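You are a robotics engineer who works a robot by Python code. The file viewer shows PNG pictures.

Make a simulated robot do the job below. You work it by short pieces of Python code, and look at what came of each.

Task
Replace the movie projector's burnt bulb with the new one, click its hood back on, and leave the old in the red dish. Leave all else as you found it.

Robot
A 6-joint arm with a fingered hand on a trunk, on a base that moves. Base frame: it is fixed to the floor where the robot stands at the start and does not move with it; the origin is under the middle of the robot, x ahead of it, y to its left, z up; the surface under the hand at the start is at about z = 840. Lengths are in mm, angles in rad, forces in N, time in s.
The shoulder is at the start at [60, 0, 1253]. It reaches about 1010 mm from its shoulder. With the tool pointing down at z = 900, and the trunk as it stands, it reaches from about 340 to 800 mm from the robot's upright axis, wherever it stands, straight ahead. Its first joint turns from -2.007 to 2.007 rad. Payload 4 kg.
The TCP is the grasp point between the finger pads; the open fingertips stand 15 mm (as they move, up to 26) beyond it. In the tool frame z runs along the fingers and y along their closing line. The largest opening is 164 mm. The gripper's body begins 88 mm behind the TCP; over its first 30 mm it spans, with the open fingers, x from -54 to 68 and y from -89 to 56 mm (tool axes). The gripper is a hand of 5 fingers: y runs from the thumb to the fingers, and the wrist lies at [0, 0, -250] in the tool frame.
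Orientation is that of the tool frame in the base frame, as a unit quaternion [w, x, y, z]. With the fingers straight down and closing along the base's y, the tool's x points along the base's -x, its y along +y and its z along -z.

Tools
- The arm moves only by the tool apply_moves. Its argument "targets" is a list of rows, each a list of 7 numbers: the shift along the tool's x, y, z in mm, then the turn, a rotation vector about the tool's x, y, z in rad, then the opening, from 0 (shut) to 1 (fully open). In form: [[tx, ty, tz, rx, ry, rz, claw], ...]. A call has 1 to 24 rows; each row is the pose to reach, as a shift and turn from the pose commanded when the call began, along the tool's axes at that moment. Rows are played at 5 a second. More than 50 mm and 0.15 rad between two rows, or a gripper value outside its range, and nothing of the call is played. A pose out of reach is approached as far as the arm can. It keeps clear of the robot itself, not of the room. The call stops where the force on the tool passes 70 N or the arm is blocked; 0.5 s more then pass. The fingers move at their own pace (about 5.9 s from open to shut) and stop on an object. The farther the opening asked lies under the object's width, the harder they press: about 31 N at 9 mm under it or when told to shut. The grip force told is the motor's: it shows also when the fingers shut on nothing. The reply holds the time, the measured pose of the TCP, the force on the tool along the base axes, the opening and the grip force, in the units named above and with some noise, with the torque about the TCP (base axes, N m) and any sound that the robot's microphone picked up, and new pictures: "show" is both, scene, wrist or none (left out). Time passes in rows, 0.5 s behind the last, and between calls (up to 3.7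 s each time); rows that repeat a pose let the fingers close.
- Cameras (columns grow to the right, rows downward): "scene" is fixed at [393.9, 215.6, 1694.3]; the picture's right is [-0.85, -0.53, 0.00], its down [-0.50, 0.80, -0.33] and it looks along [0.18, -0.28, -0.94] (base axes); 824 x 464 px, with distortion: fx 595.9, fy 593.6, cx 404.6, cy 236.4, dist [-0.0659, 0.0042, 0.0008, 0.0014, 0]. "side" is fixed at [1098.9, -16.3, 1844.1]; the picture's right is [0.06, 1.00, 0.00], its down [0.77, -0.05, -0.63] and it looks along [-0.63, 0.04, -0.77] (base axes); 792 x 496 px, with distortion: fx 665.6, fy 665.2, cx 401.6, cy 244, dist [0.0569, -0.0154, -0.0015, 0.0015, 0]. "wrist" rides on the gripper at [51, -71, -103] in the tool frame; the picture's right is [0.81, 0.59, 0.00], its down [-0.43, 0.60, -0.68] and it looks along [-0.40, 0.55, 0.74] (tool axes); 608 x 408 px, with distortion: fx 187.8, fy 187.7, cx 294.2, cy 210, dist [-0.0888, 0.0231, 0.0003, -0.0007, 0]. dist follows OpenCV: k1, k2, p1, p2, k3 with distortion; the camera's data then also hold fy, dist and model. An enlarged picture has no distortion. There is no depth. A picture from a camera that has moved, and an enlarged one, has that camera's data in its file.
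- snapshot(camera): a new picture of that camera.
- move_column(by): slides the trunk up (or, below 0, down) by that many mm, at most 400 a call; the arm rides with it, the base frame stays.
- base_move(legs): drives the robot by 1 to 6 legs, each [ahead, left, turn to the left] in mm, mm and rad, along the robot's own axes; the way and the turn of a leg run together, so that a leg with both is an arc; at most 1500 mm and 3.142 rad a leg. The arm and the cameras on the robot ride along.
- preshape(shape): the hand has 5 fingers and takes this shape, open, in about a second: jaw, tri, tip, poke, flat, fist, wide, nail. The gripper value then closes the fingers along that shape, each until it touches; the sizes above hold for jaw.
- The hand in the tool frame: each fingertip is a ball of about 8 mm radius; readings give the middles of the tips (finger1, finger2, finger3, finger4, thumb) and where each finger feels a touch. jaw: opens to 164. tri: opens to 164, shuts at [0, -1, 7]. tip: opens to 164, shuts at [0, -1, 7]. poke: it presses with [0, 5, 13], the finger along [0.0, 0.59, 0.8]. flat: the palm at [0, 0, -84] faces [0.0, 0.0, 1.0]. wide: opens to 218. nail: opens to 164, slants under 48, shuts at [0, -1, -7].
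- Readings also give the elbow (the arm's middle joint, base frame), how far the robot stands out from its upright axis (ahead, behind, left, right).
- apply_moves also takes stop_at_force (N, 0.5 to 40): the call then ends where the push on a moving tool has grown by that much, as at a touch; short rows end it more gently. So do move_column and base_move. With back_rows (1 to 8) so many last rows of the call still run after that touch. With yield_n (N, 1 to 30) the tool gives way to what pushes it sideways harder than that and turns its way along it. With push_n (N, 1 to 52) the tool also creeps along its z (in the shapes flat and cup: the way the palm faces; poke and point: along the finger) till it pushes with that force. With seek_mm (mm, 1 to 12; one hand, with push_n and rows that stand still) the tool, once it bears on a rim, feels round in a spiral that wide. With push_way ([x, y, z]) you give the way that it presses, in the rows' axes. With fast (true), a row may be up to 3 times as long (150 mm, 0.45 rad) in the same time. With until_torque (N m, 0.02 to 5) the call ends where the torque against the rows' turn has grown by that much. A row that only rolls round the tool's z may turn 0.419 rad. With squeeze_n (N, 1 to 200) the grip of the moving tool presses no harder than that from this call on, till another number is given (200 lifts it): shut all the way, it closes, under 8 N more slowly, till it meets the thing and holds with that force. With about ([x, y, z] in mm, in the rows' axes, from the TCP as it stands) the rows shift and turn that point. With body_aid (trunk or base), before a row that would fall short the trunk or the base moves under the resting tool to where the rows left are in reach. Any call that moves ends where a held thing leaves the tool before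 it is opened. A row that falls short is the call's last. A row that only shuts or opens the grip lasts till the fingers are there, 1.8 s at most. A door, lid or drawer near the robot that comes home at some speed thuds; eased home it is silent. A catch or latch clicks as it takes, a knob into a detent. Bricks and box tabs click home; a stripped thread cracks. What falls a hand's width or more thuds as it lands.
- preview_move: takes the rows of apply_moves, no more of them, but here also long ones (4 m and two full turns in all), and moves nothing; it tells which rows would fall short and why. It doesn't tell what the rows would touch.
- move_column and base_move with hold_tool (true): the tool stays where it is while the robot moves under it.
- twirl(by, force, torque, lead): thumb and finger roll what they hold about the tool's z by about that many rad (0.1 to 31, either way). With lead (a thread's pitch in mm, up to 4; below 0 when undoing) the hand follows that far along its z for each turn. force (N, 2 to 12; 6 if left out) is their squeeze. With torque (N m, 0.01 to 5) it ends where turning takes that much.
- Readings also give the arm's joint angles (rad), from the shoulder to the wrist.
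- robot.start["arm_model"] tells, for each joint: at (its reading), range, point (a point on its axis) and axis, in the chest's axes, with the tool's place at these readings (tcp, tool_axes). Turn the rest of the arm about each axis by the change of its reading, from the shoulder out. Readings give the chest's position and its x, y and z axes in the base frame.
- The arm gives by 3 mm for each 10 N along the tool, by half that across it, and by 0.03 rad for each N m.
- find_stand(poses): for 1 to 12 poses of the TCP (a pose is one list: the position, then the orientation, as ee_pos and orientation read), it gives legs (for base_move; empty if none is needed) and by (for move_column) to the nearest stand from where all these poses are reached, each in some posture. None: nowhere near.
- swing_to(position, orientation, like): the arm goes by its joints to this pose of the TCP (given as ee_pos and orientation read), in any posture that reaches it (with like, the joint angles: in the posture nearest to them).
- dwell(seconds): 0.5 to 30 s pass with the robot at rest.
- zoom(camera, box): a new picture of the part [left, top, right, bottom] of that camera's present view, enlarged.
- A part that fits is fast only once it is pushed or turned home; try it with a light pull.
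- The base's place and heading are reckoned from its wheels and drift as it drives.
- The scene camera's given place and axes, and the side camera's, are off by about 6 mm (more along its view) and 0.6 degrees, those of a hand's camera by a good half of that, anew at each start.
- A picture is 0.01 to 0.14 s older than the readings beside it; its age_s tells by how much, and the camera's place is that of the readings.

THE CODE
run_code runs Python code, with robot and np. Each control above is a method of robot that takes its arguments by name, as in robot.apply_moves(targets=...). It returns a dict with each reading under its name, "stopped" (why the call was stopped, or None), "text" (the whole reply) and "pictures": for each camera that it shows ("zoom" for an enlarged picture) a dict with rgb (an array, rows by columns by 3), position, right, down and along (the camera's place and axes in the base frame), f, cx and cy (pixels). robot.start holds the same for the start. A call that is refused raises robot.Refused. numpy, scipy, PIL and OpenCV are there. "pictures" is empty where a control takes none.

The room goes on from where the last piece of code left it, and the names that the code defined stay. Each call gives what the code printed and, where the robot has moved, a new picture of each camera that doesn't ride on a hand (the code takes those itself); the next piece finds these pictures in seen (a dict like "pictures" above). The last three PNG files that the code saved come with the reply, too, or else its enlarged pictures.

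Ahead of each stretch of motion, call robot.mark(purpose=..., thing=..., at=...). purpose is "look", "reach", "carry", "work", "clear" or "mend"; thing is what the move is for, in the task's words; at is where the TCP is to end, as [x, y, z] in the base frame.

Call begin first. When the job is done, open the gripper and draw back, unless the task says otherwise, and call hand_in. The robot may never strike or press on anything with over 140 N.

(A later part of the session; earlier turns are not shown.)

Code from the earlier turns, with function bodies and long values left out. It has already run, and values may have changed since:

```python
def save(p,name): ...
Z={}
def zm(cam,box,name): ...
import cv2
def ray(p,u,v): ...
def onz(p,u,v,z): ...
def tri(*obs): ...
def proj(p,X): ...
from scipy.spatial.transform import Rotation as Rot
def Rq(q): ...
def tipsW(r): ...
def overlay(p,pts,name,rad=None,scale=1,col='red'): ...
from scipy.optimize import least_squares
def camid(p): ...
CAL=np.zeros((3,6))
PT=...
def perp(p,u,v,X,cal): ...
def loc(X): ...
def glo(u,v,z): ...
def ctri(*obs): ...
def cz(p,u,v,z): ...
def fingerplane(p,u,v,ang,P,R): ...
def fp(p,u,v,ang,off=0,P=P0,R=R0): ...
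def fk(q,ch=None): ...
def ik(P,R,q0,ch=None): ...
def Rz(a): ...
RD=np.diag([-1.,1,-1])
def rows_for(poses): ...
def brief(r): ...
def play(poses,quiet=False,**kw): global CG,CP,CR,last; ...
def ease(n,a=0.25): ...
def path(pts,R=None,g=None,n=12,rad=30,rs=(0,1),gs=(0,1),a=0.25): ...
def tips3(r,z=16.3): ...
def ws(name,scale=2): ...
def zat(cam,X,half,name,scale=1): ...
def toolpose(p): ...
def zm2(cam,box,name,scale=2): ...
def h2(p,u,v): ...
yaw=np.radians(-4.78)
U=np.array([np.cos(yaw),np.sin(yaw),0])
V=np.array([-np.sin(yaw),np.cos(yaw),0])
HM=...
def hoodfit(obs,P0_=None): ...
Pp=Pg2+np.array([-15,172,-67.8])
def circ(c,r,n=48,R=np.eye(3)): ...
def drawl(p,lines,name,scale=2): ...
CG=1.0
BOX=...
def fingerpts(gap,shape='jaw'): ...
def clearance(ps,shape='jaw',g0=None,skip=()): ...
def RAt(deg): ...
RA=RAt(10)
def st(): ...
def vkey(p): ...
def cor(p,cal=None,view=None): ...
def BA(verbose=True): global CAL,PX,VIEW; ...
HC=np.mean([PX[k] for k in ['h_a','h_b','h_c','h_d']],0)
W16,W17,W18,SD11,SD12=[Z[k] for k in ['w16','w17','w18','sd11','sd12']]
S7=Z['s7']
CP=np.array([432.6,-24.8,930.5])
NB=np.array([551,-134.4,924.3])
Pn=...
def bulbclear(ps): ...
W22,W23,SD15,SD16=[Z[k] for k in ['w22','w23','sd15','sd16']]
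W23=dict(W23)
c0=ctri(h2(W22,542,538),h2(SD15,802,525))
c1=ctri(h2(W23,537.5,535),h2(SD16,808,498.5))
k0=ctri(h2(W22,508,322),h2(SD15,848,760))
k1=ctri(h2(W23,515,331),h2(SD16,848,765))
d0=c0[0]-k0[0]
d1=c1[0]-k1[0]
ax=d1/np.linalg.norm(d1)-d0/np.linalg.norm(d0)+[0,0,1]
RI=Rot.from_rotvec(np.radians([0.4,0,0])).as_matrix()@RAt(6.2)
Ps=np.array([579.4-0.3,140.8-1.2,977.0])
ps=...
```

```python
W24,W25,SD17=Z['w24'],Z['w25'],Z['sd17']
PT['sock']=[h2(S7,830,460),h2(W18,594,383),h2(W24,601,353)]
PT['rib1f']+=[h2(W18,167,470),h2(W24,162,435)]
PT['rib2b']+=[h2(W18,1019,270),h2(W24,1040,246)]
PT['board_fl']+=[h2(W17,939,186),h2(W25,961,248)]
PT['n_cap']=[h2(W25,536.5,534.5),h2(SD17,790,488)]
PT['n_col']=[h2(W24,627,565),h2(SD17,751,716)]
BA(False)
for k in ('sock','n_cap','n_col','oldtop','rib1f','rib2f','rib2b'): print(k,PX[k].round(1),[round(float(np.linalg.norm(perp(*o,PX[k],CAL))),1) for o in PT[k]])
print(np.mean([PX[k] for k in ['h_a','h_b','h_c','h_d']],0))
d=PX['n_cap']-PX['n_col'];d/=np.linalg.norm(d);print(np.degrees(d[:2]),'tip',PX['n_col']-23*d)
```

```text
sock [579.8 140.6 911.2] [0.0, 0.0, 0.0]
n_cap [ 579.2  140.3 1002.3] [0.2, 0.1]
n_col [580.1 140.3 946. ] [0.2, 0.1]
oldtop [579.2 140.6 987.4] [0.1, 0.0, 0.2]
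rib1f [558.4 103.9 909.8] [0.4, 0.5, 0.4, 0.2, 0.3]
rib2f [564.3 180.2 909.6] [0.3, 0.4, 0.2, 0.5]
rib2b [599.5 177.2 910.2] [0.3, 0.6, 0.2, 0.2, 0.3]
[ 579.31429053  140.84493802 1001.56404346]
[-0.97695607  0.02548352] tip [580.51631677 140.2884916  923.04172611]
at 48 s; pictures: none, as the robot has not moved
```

```python
Ps=Ps+[-0.7,0.2,0]
robot.mark(purpose='work',thing="new bulb into the socket",at=Ps.round().tolist())
r14=play([(Ps+[0,0,h_],RI,CG) for h_ in (17,14,11.5,9.5,7.5,5.5,3.5,2,0.5,-1,-2.5,-4,-5.5,-7,-8.5)],stop_at_force=10);st()
zm2('wrist',[190,100,430,261],'w26');zat('side',glo(0,0,1000),70,'sd18',2);zat('wrist',glo(0,0,920),52,'w27',2)
```

```text
time: 51.4
ee_pos: [578.8, 140.3, 975.8]
orientation: [0.037, 0.735, 0.676, 0.04]
ft_force: [1.2, 1.1, 0.7]
moment: [-0.02, 0.02, -0.01]
finger_gap: 33.4
finger_force: 21.9
fingertips: [[19.5, -6.1, 4.1], [11.4, 16.2, 2.9], [-11.5, 15.8, 4.8], [-18.0, -5.7, 4.2], [-0.2, -19.0, 4.1]]
touch: [[14.0, -4.5, 4.3], [8.6, 11.5, 2.7], [-7.2, 12.1, 3.9], [-13.7, -4.0, 4.4], [0.8, -14.1, 4.7]]
joint angles: [-0.278, 0.599, 0.0, 1.887, -0.058, 0.552, 0.41]
joints allow a turn about the tool's z of: [2.618, -3.316]
heard: snap
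stopped in row 15: the force on the tool changed by as much as was asked; the commanded pose now lies on the row's line, as far along as the tool got
stopped: stopped in row 15: the force on the tool changed by as much as was asked; the commanded pose now lies on the row's line, as far along as the tool got cmd [578.8 140.3 975.8] loc [ -0.5  -0.6 975.8]
[[-6.1, 18.9, 971.2], [15.9, 10.8, 974.8], [15.7, -12.1, 972.6], [-5.7, -18.6, 970.8], [-19.0, -0.8, 969.7]] rot err [0. 0. 0.] pos err [0. 0. 0.]
at 51 s; pictures: scene, side, w26.png, sd18.png, w27.png
```

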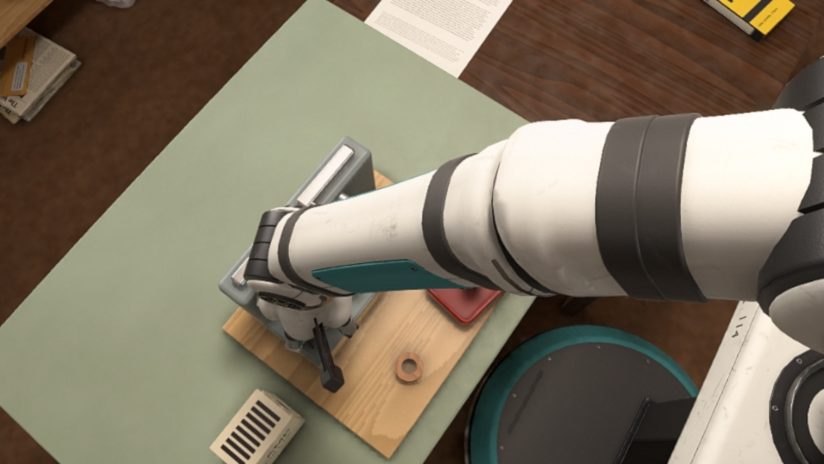

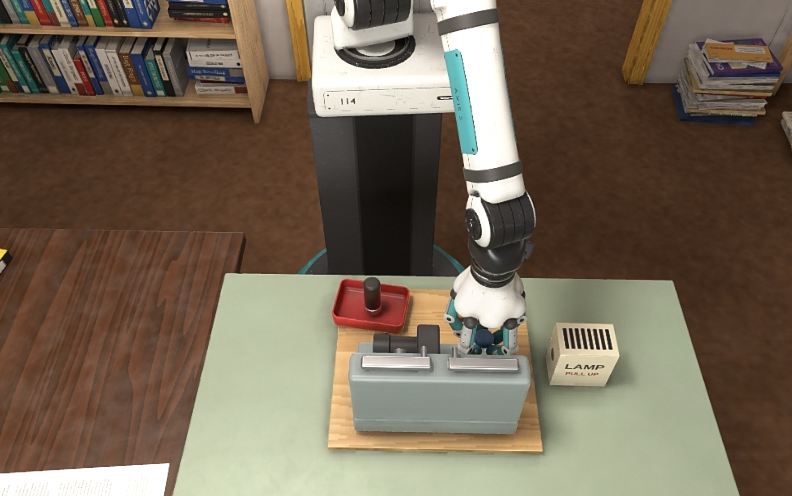

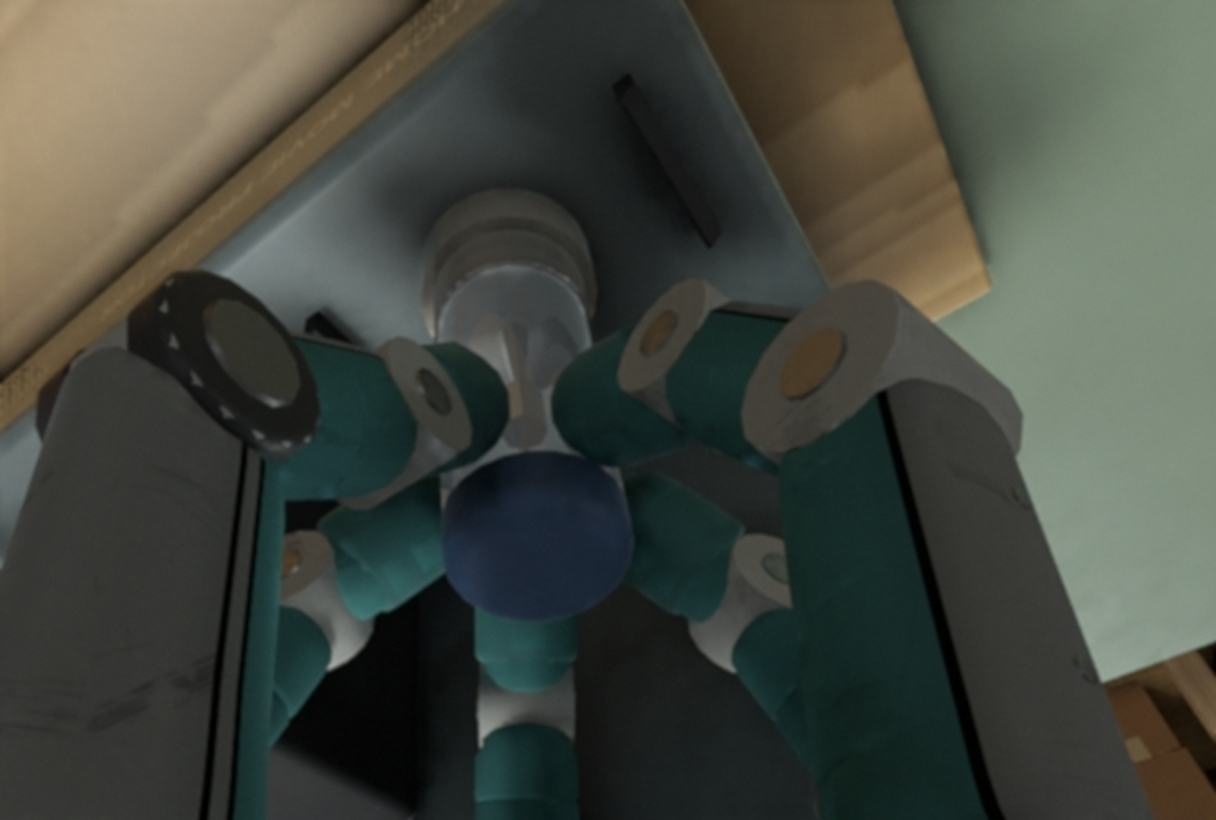

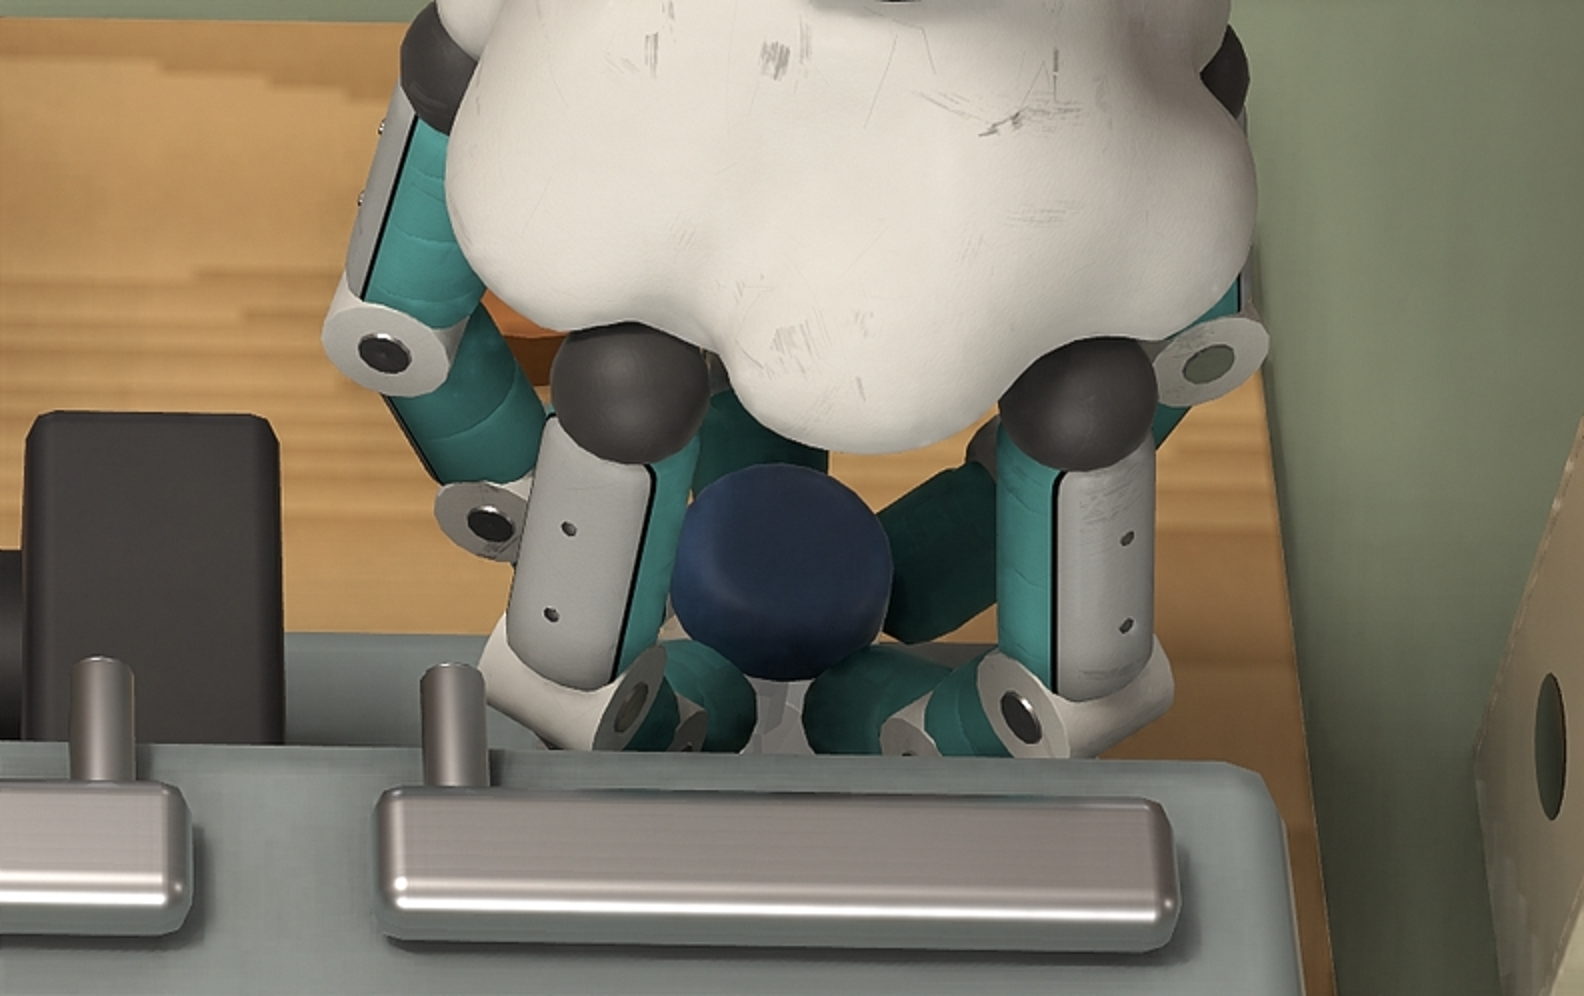

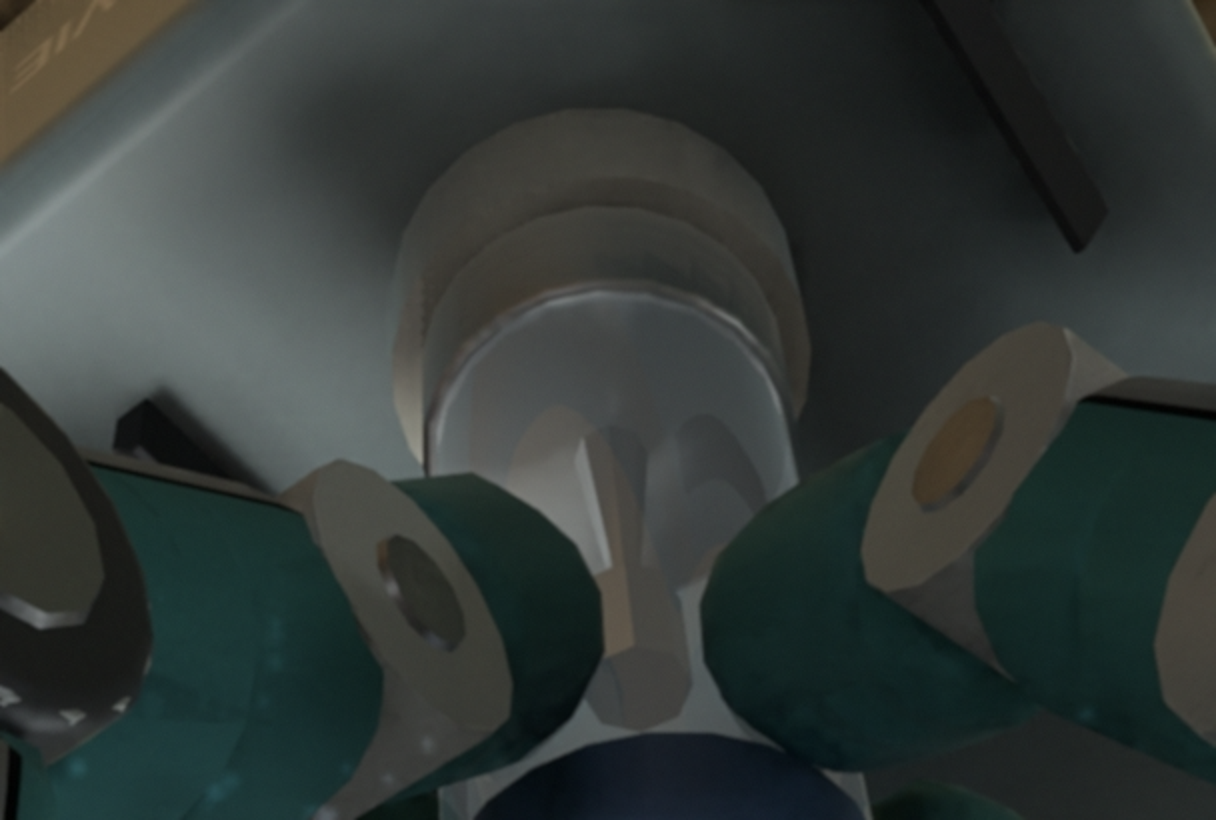

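```python
CR=RI;Pz=CP.copy()
robot.mark(purpose='work',thing="new bulb, light pull to check",at=(Pz+[0,0,1]).round().tolist())
r15=play([(Pz+[0,0,h_],RI,CG) for h_ in (0.6,1.2,1.2,1.2,1.2)]);st()
p=zat('side',glo(0,0,1000),70,'sd19',2)
def shift(a,b,box):
    l,t,r,bt=[x//2 for x in box];A=cv2.cvtColor(np.asarray(a['rgb']).astype(np.uint8),cv2.COLOR_RGB2GRAY).astype(np.float32)[t:bt,l:r];Bq=cv2.cvtColor(np.asarray(b['rgb']).astype(np.uint8),cv2.COLOR_RGB2GRAY).astype(np.float32)[t:bt,l:r]
    return cv2.findTransformECC(A,Bq,np.eye(2,3,dtype=np.float32),cv2.MOTION_TRANSLATION)[1][:,2].round(2)
print('bulb px',shift(Z['sd18'],p,[820,470,880,520]),'palm px',shift(Z['sd18'],p,[540,310,720,470]))
```

```text
time: 52.5
ee_pos: [578.8, 140.2, 975.9]
orientation: [0.037, 0.735, 0.676, 0.038]
ft_force: [1.2, 2.4, -1.3]
mean force: [1.53, 3.29, -1.78]
moment: [-0.01, 0.04, -0.02]
finger_gap: 33.5
finger_force: 22.0
fingertips: [[19.5, -6.1, 4.1], [11.8, 16.3, 3.9], [-11.5, 15.8, 4.8], [-18.0, -5.7, 4.2], [-0.2, -19.0, 4.1]]
touch: [[13.6, -5.0, 3.7], [9.2, 12.2, 3.0], [-7.9, 12.7, 4.4], [-13.2, -4.1, 4.5], [-0.2, -13.4, 5.2]]
joint angles: [-0.278, 0.597, 0.0, 1.887, -0.058, 0.552, 0.407]
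joints allow a turn about the tool's z of: [2.618, -3.316]
stopped: None cmd [578.8 140.3 977. ] loc [ -0.5  -0.7 975.9]
[[-6.1, 18.8, 971.3], [16.1, 11.1, 973.8], [15.7, -12.2, 972.7], [-5.7, -18.7, 971.0], [-19.0, -0.9, 969.8]] rot err [-0.001   0.0018  0.0002] pos err [ 0.  -0.1 -1.1]
bulb px [-0.31 -0.09] palm px [-0.46 -0.14]
at 53 s; pictures: scene, side, sd19.png
```

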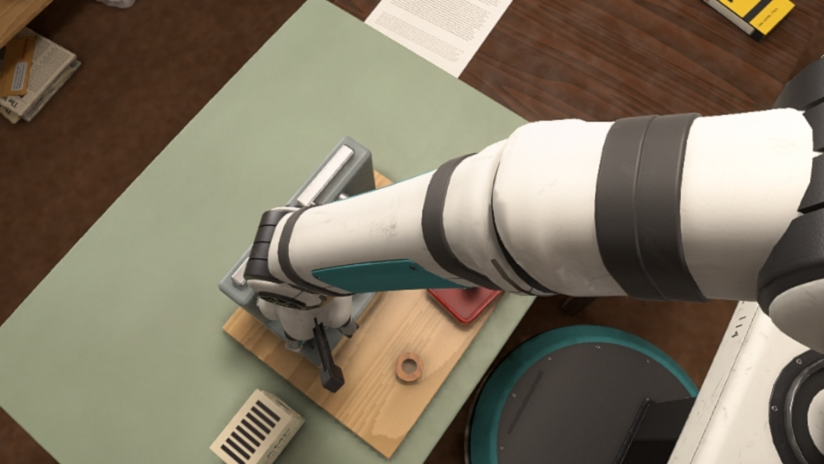

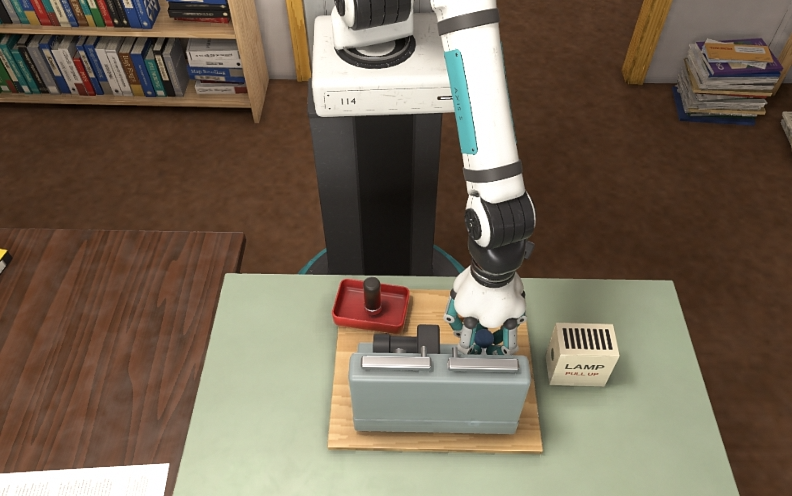

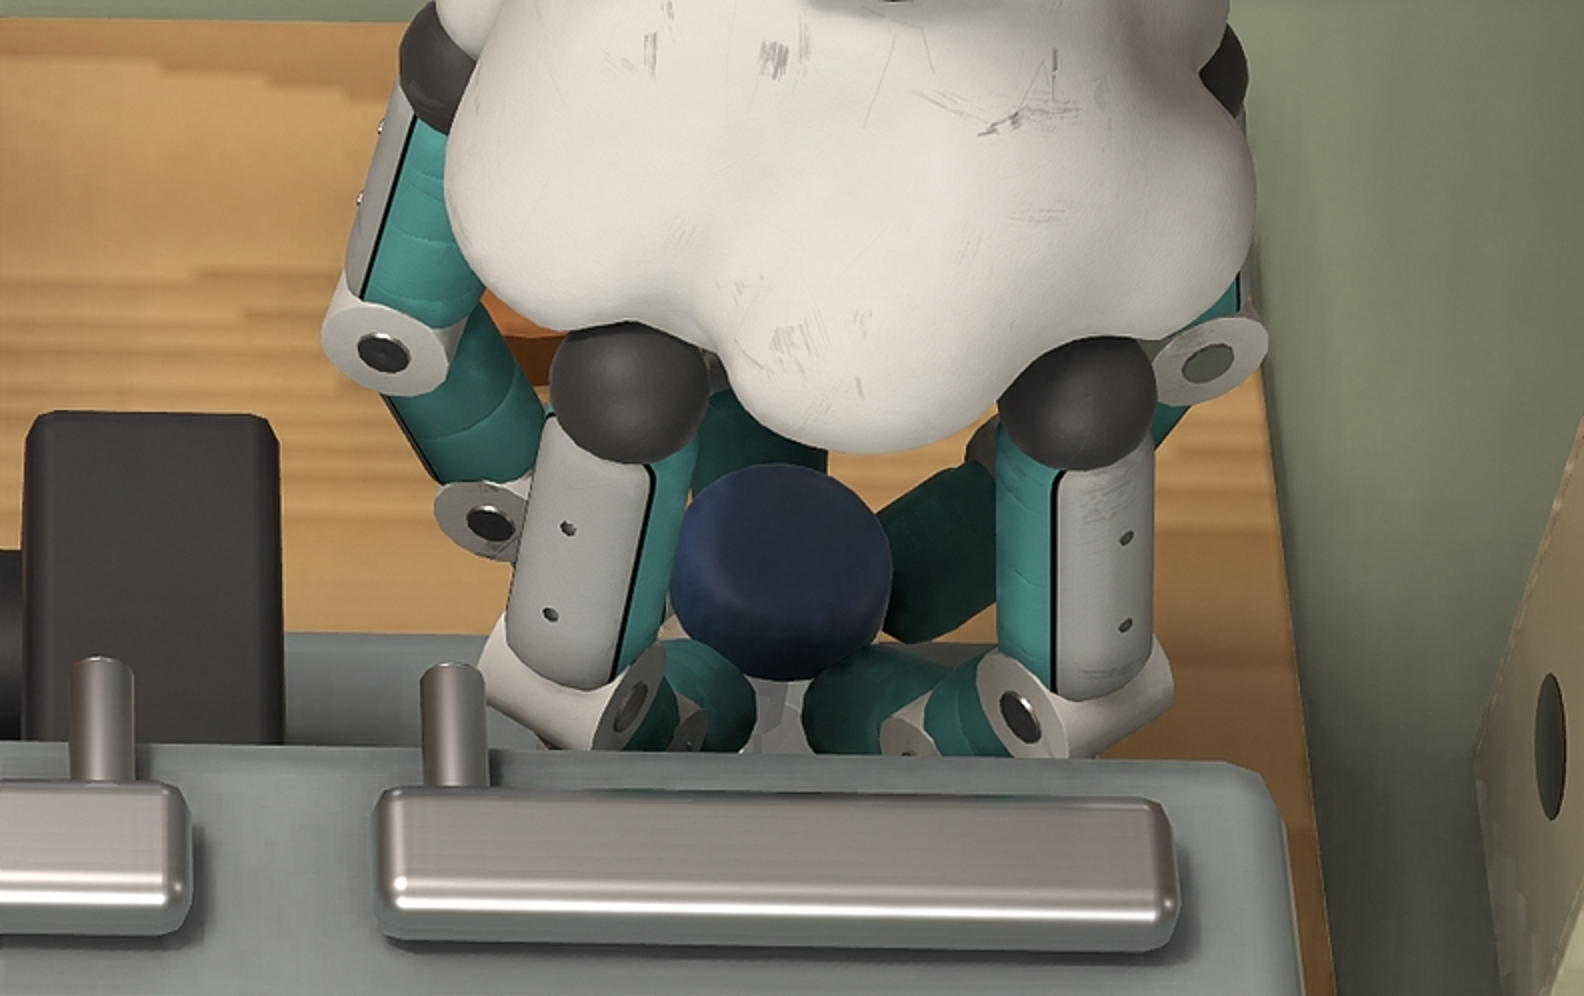

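```python
TC_=np.mean([PX[k] for k in ['t_a','t_b','t_c','t_d']],0);e=(PX['t_c']-PX['t_b'])+(PX['t_d']-PX['t_a']);tyaw=-np.arctan2(e[0],e[1])
e=(PX['h_c']-PX['h_b'])+(PX['h_d']-PX['h_a']);hyaw=-np.arctan2(e[0],e[1]);HC=np.mean([PX[k] for k in ['h_a','h_b','h_c','h_d']],0)
print(TC_,np.degrees([tyaw,hyaw]))
RB2=Rot.from_rotvec(U*np.radians(-5)).as_matrix()@Rot.from_rotvec(V*np.radians(-37)).as_matrix()@Rz(yaw)@RD
for it in range(3):
    t=(RB2@tips3(55,6).T).T;d=t[1]-t[0];RB2=Rz(-np.arctan2(d@V,d@U))@RB2
t=(RB2@tips3(55,6).T).T
Ph=glo(0.5,50.3,HC[2]-28.5)-(t[0]+t[1])/2
print([loc(Ph+RB2@x).tolist() for x in list(tips3(55,6)[:3])+[np.array([97.4,-31,2.4]),np.array([-98.7,-32,1.3])]])
Rt=Rz(tyaw-yaw)@RB2;Pt=TC_+Rz(tyaw-yaw)@(Ph-HC);print(Ph,Pt)
robot.mark(purpose='clear',thing="new bulb",at=(Pz+[-8,0,75]).round().tolist())
P1=Pz+[0.2,0.4,0.7]
play([(P1,RI,24/164),(P1,RI,33/164),(P1,RI,40/164)]);st()
ps=path([P1+[0,0,32],P1+[-14,3,105],Pt+[-10,-10,165],Pt+[0,0,90]],Rt,110/164,n=22,rad=[12,40,60],rs=(.2,1),gs=(.3,1))
clearance(ps)
print(robot.preview_move(targets=[[float(x) for x in r] for r in rows_for(ps+[(Pt,Rt,CG)])])['text'])
print(max(np.linalg.norm(Rot.from_matrix(ps[i][1].T@ps[i+1][1]).as_rotvec()) for i in range(len(ps)-1)))
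zm2('wrist',[190,100,430,261],'w28');
```

```text
[563.8549729  309.11923031 938.21067354] [-5.28193245 -4.66965865]
[[-25.4, 50.3, 953.7], [26.4, 50.3, 992.5], [-6.0, -48.6, 981.7], [-84.5, -24.4, 924.1], [71.7, -25.2, 1042.6]]
[573.91465935 148.0429072  981.71561699] [558.518605   316.36422548 918.36224708]
time: 54.4
ee_pos: [578.5, 140.1, 975.8]
orientation: [0.037, 0.735, 0.676, 0.039]
ft_force: [-0.8, -0.8, 0.4]
mean force: [0.9, 0.71, 1.03]
moment: [-0.01, 0.03, -0.01]
finger_gap: 39.4
finger_force: 0.1
fingertips: [[23.1, -7.1, 3.7], [13.6, 18.2, 4.5], [-12.2, 17.4, 3.6], [-20.9, -6.4, 4.1], [-0.2, -23.6, 4.4]]
joint angles: [-0.278, 0.599, 0.0, 1.887, -0.059, 0.55, 0.41]
joints allow a turn about the tool's z of: [2.618, -3.316]
stopped: None cmd [579.  140.7 976.5] loc [ -0.7  -0.8 975.8]
[[-7.4, 22.3, 971.5], [17.8, 12.8, 973.4], [16.9, -13.0, 974.0], [-6.7, -21.7, 970.9], [-23.7, -1.0, 968.9]] rot err [0.0004 0.0003 0.0002] pos err [-0.5 -0.6 -0.7]
wall:2 pin1:2 pin1:4 pin1:9 pin1:16 pin1:27 wall:41 reel:51 reel:56 reel:57 reel:63 wall:70 wall:81 wall:85 wall:91 wall:96 hood:83 hood:66 hood:51 hood:40 hood:32 hood:28
every row is in reach
fingertips at the last pose, as now bent (base frame): [[542.0, 310.0, 903.0], [552.0, 334.0, 905.0], [573.0, 332.0, 922.0], [576.0, 307.0, 929.0], [557.0, 292.0, 917.0]]
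0.11168504241560107
at 54 s; pictures: scene, side, w28.png
```

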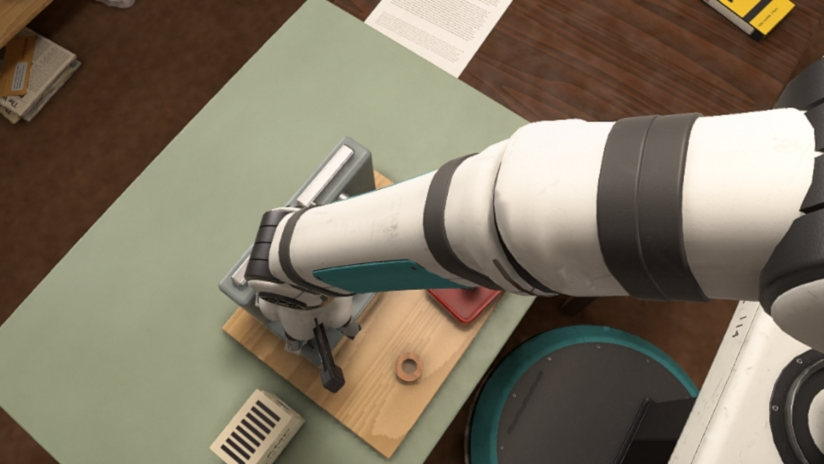

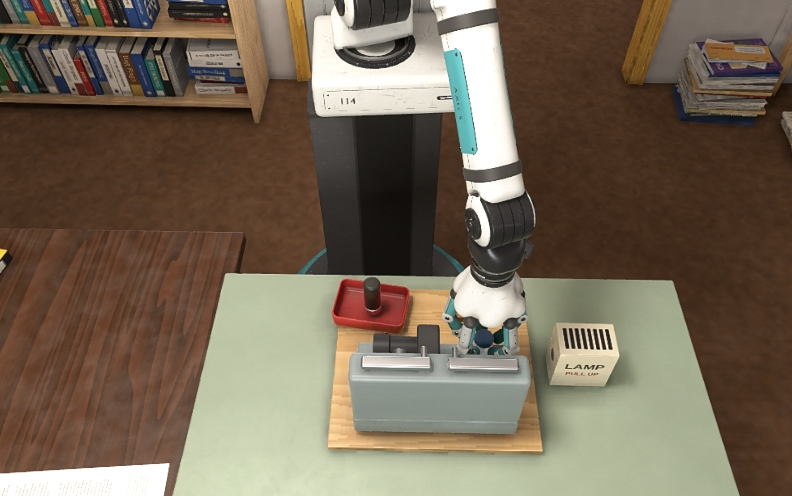

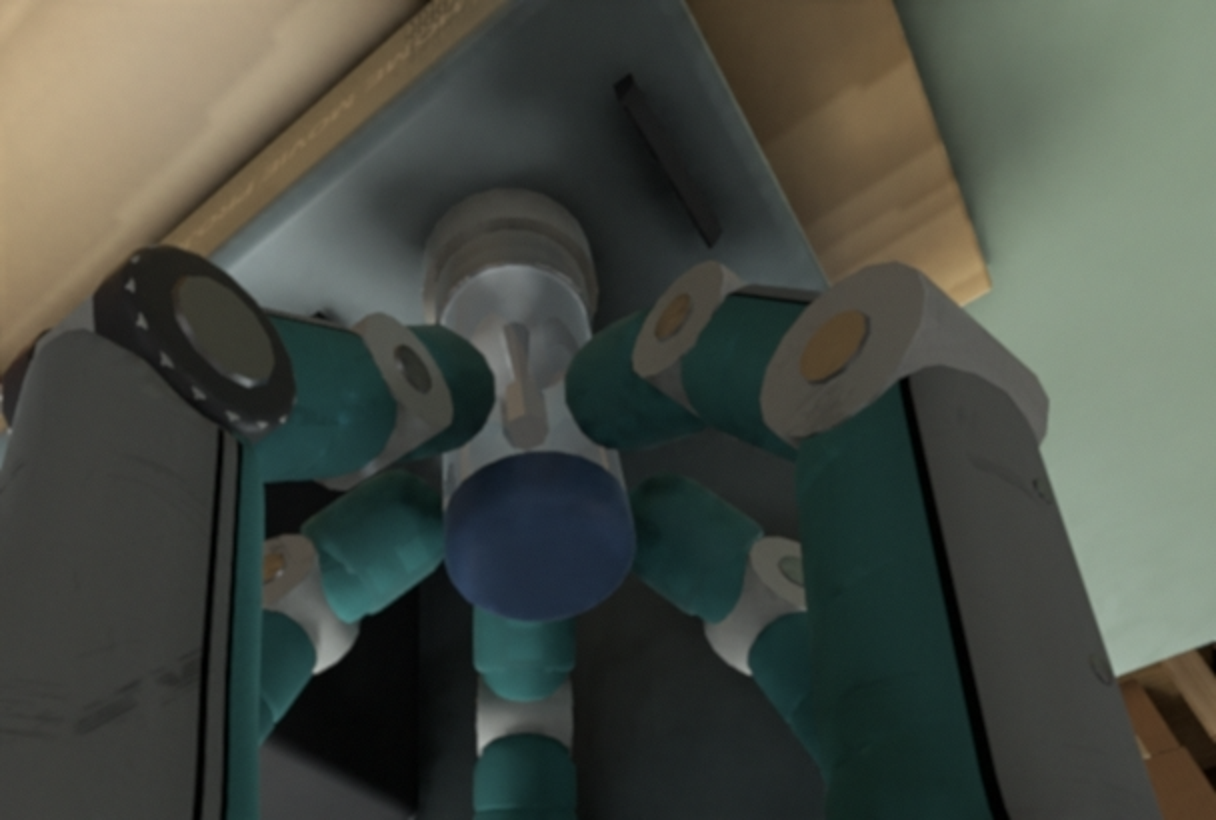

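```python
RB2=Rot.from_rotvec(U*np.radians(-5)).as_matrix()@Rot.from_rotvec(V*np.radians(-40)).as_matrix()@Rz(yaw)@RD
for it in range(3):
    t=(RB2@tips3(55,6).T).T;d=t[1]-t[0];RB2=Rz(-np.arctan2(d@V,d@U))@RB2
t=(RB2@tips3(55,6).T).T
Ph=glo(0.5,50.0,HC[2]-29)-(t[0]+t[1])/2
print([loc(Ph+RB2@x).tolist() for x in list(tips3(55,6)[:3])+[np.array([97.4,-31,2.4]),np.array([-98.7,-32,1.3])]])
Rt=Rz(tyaw-yaw)@RB2;Pt=TC_+Rz(tyaw-yaw)@(Ph-HC);print(Ph,Pt)
ps=path([P1+[0,0,34],P1+[-14,3,95],Pt+[-10,-10,150],Pt+[0,0,85]],Rt,120/164,n=22,rad=[10,35,55],rs=(.2,1),gs=(.25,1))
ps=[(P,R,max(g,44/164)) for P,R,g in ps]
clearance(ps);clearance([(ps[-1][0],Rt,1.0)],'tri',1.0)
pv=robot.preview_move(targets=[[float(x) for x in r] for r in rows_for(ps+[(Pt,Rt,CG),(Ph,RB2,CG)])])['text'];print(pv)
if pv.startswith('every row'):
    robot.mark(purpose='reach',thing="projector's hood",at=Pt.round().tolist())
    r16=play(ps)
    last=robot.preshape(shape='tri');CG=1.0;brief(last);st()
    zm2('wrist',[170,55,460,250],'w29');zm2('scene',[250,277,382,351],'s8');zat('side',glo(0,0,965),50,'sd20',2)
```

```text
[[-24.3, 50.0, 951.9], [25.3, 50.0, 993.3], [-6.7, -48.9, 981.2], [-82.1, -24.6, 919.5], [67.8, -25.5, 1046.0]]
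[573.32624162 147.84145818 981.02081471] [557.92844511 316.16793888 917.66744479]
wall:1 pin1:1 pin1:3 pin1:7 pin1:14 pin1:24 wall:37 wall:46 reel:48 reel:49 wall:53 wall:61 wall:73 wall:76 wall:81 hood:84 hood:72 hood:56 hood:42 hood:31 hood:24 hood:20
hood:29
every row is in reach
fingertips at the last pose, as now bent (base frame): [[557.0, 141.0, 964.0], [567.0, 165.0, 967.0], [588.0, 163.0, 985.0], [590.0, 138.0, 992.0], [571.0, 124.0, 980.0]]
time: 59.5
ee_pos: [557.0, 315.4, 1000.7]
orientation: [0.337, 0.064, 0.937, -0.069]
ft_force: [0.3, -1.0, -0.6]
moment: [0.0, 0.02, 0.01]
finger_gap: 116.5
finger_force: 0.1
fingertips: [[64.0, -21.5, 7.9], [39.8, 55.3, 6.6], [-39.1, 55.4, 7.5], [-64.2, -21.7, 5.8], [-0.5, -68.0, 7.0]]
joint angles: [-0.808, 0.641, 0.0, 1.932, -1.309, 0.63, 0.504]
joints allow a turn about the tool's z of: [2.443, -3.491]
stopped: None cmd [ 557.9  316.2 1002.7] loc [ -36.8  172.1 1000.7]
time: 60.4
ee_pos: [557.0, 315.4, 1000.8]
orientation: [0.337, 0.064, 0.937, -0.069]
ft_force: [0.4, -0.6, -0.6]
moment: [-0.03, 0.0, 0.0]
finger_gap: 162.8
finger_force: 0.0
fingertips: [[108.9, -34.8, -7.3], [53.2, 72.8, 6.9], [-52.3, 73.2, 7.8], [-111.0, -35.4, -9.4], [0.3, -89.5, 6.5]]
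joint angles: [-0.808, 0.641, 0.0, 1.932, -1.309, 0.63, 0.504]
[[-128.0, 139.4, 939.7], [-67.2, 244.0, 955.2], [14.5, 243.3, 1022.0], [39.6, 137.0, 1082.1], [-40.4, 82.5, 1003.4]] rot err [ 0.0011  0.0002 -0.0026] pos err [-0.9 -0.8 -1.9]
at 60 s; pictures: scene, side, w29.png, s8.png, sd20.png
```

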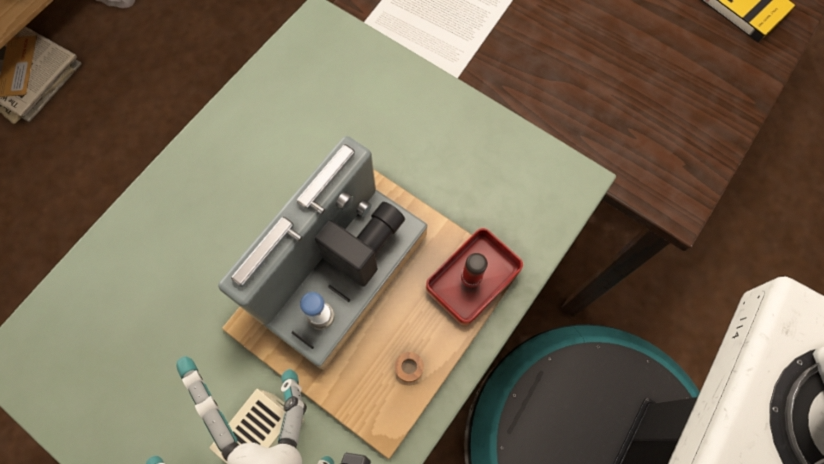

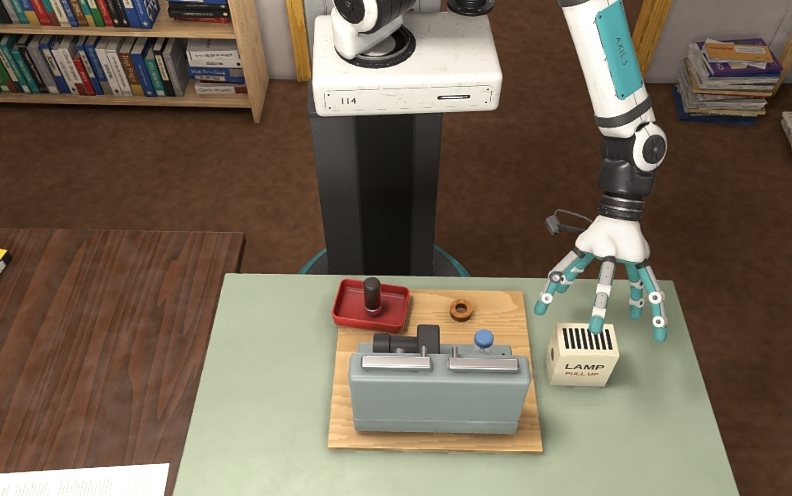

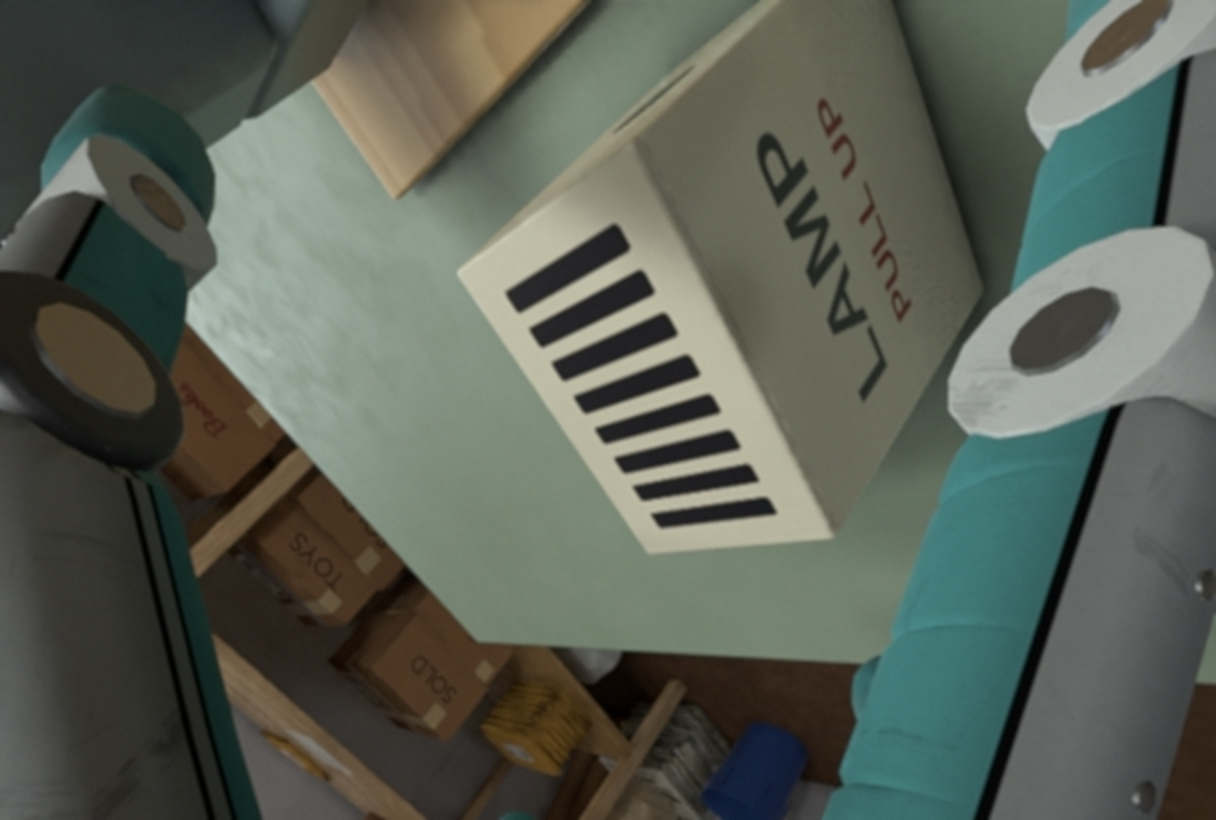

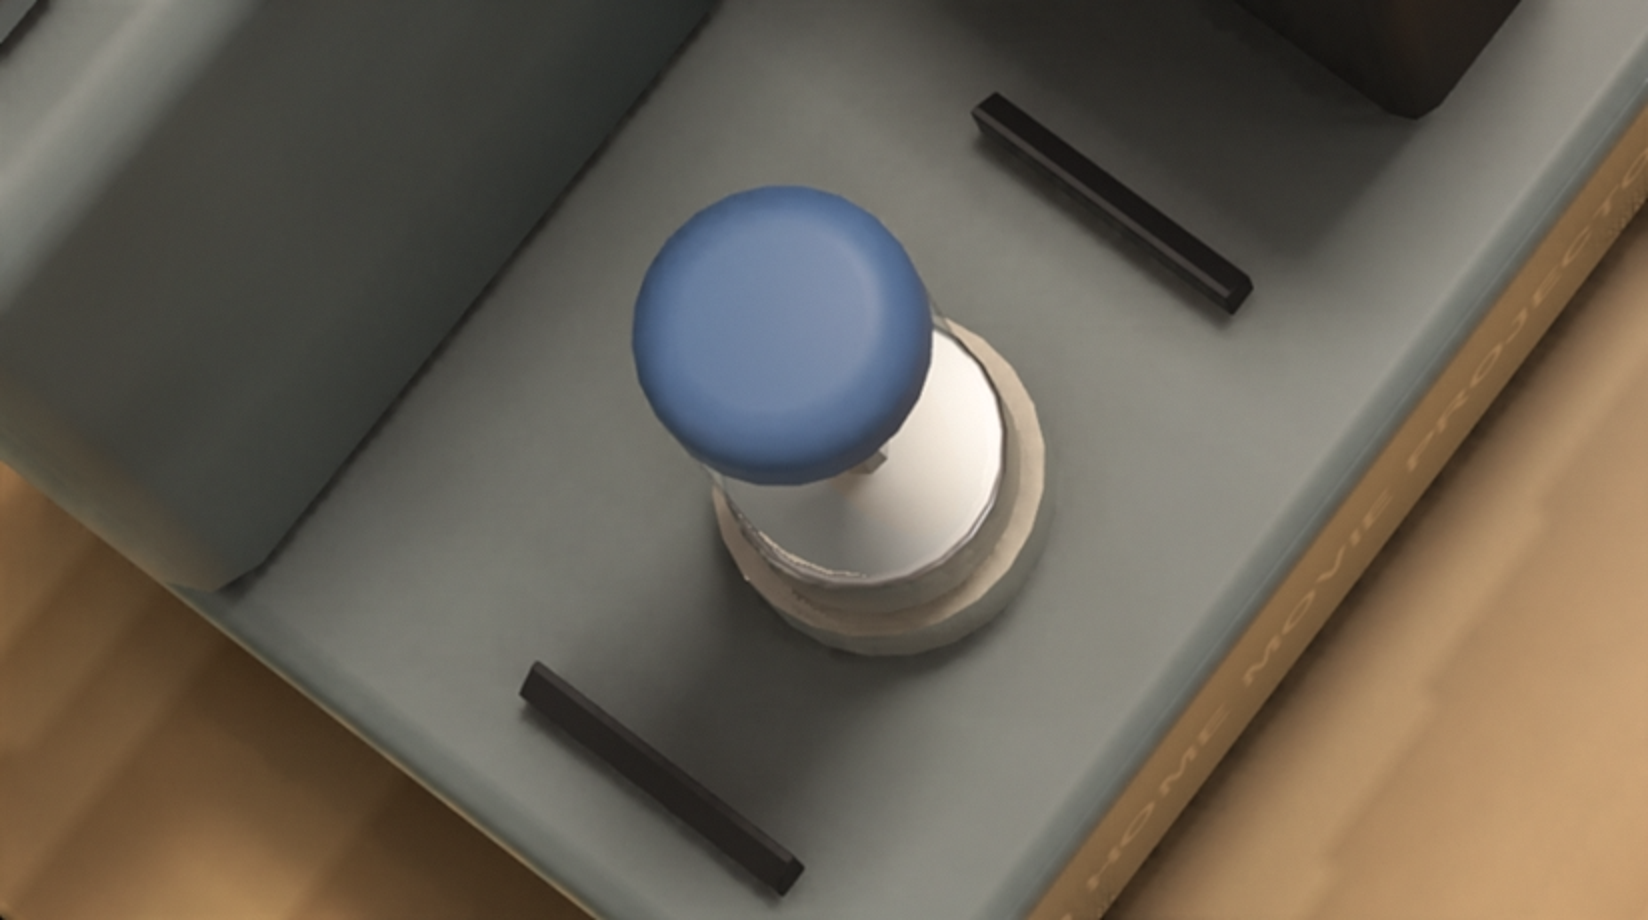

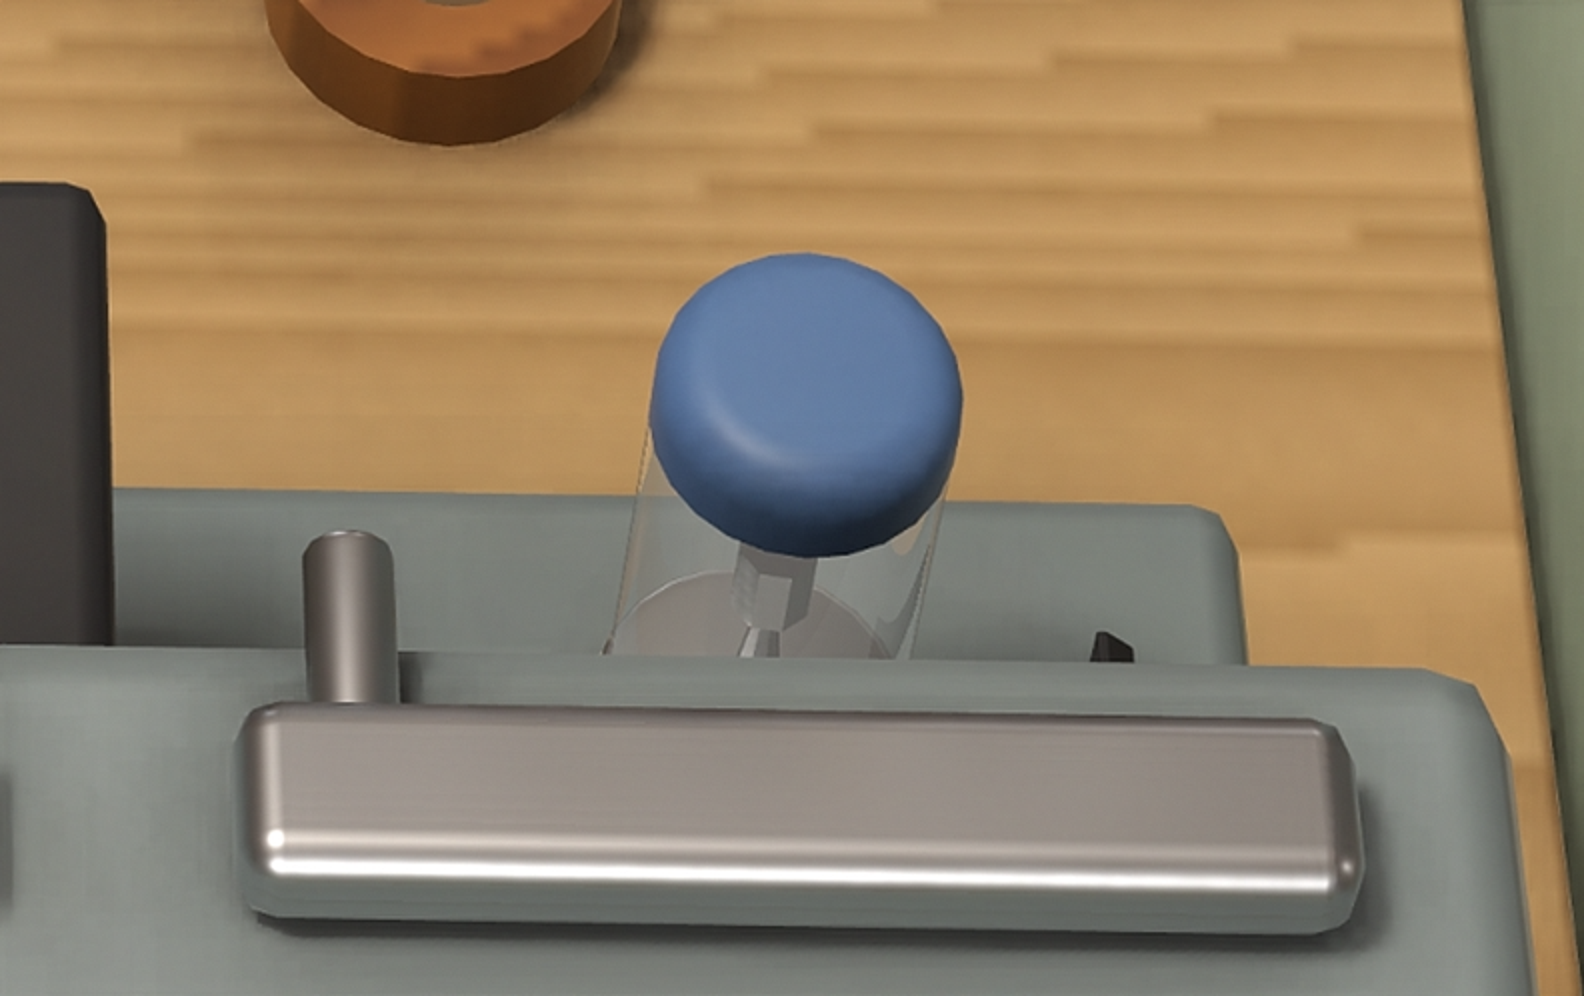

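```python
W29=Z['w29']
for k in HM:
    if k.endswith('0'): HM[k][2]=-98.5
def hoodfit(obs,P0_=None):
    def f(x):
        R=Rz(yaw)@Rot.from_rotvec(x[3:]).as_matrix()
        return np.concatenate([perp(*o,x[:3]+R@np.array(HM[k]),CAL) for k,o in obs])
    s=least_squares(f,np.r_[HC if P0_ is None else P0_,0,0,0]);x=s.x
    R=Rz(yaw)@Rot.from_rotvec(x[3:]).as_matrix()
    print('top',loc(x[:3]),'bottom',loc(x[:3]+R@[0,0,-98.5]),'rot(u,v,z) deg',np.degrees(x[3:]).round(2),'res',np.linalg.norm(s.fun.reshape(-1,3),axis=1).round(1))
    return x[:3],R
c=np.mean([cz(*h2(W29,*uv),TC_[2]) for uv in [(457,269),(636,142),(834,539),(648,554)]],0);print(c,TC_,toolpose(W29)[0])
if np.linalg.norm(c-TC_)<3:
    CP=CP+[-0.5,-0.3,-1.3]
    ps=path([Pt],g=104/164,n=11)
    ps=[(P,R,max(104,164-6*(i+1))/164) for i,(P,R,g) in enumerate(ps)]
    clearance(ps,'tri')
    ps+=[(Pt,Rt,98/164),(Pt,Rt,86/164),(Pt,Rt,86/164)]
    r17=play(ps,squeeze_n=20);st()
    zm2('wrist',[170,55,460,250],'w30');zat('side',Pp-[0,0,30],80,'sd21',2);zm2('scene',[190,380,340,464],'s9')
```

```text
[564.72804407 310.02469219 938.21067354] [563.8549729  309.11923031 938.21067354] [ 556.80911891  316.42770317 1002.20166408]
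hood:25 hood:21 hood:16 hood:14 hood:12 hood:10 hood:8 hood:6 hood:3 hood:1 hood:-1
time: 64.3
ee_pos: [558.2, 316.5, 918.8]
orientation: [0.337, 0.065, 0.937, -0.069]
ft_force: [0.1, 0.5, -0.3]
mean force: [-0.15, -0.06, 0.08]
moment: [0.03, 0.01, 0.01]
finger_gap: 94.2
finger_force: 20.1
fingertips: [[99.6, -31.8, 0.0], [31.2, 44.5, 6.1], [-31.0, 45.1, 5.2], [-99.9, -32.7, -0.5], [-0.1, -55.7, 6.0]]
touch: [-, [30.9, 40.0, 7.2], [-30.9, 39.7, 7.1], -, [-0.6, -51.3, 5.7]]
joint angles: [-0.808, 0.834, 0.0, 1.871, -1.496, 0.606, 0.733]
joints allow a turn about the tool's z of: [2.269, -3.665]
stopped: None cmd [557.9 316.2 917.7] loc [-35.7 173.3 918.8]
[[-114.9, 142.8, 857.8], [-52.0, 217.1, 890.4], [-4.7, 217.1, 930.8], [37.9, 139.8, 985.9], [-36.6, 117.3, 919.0]] rot err [ 0.0017  0.0001 -0.0045] pos err [0.3 0.3 1.1]
at 64 s; pictures: scene, side, w30.png, sd21.png, s9.png
```

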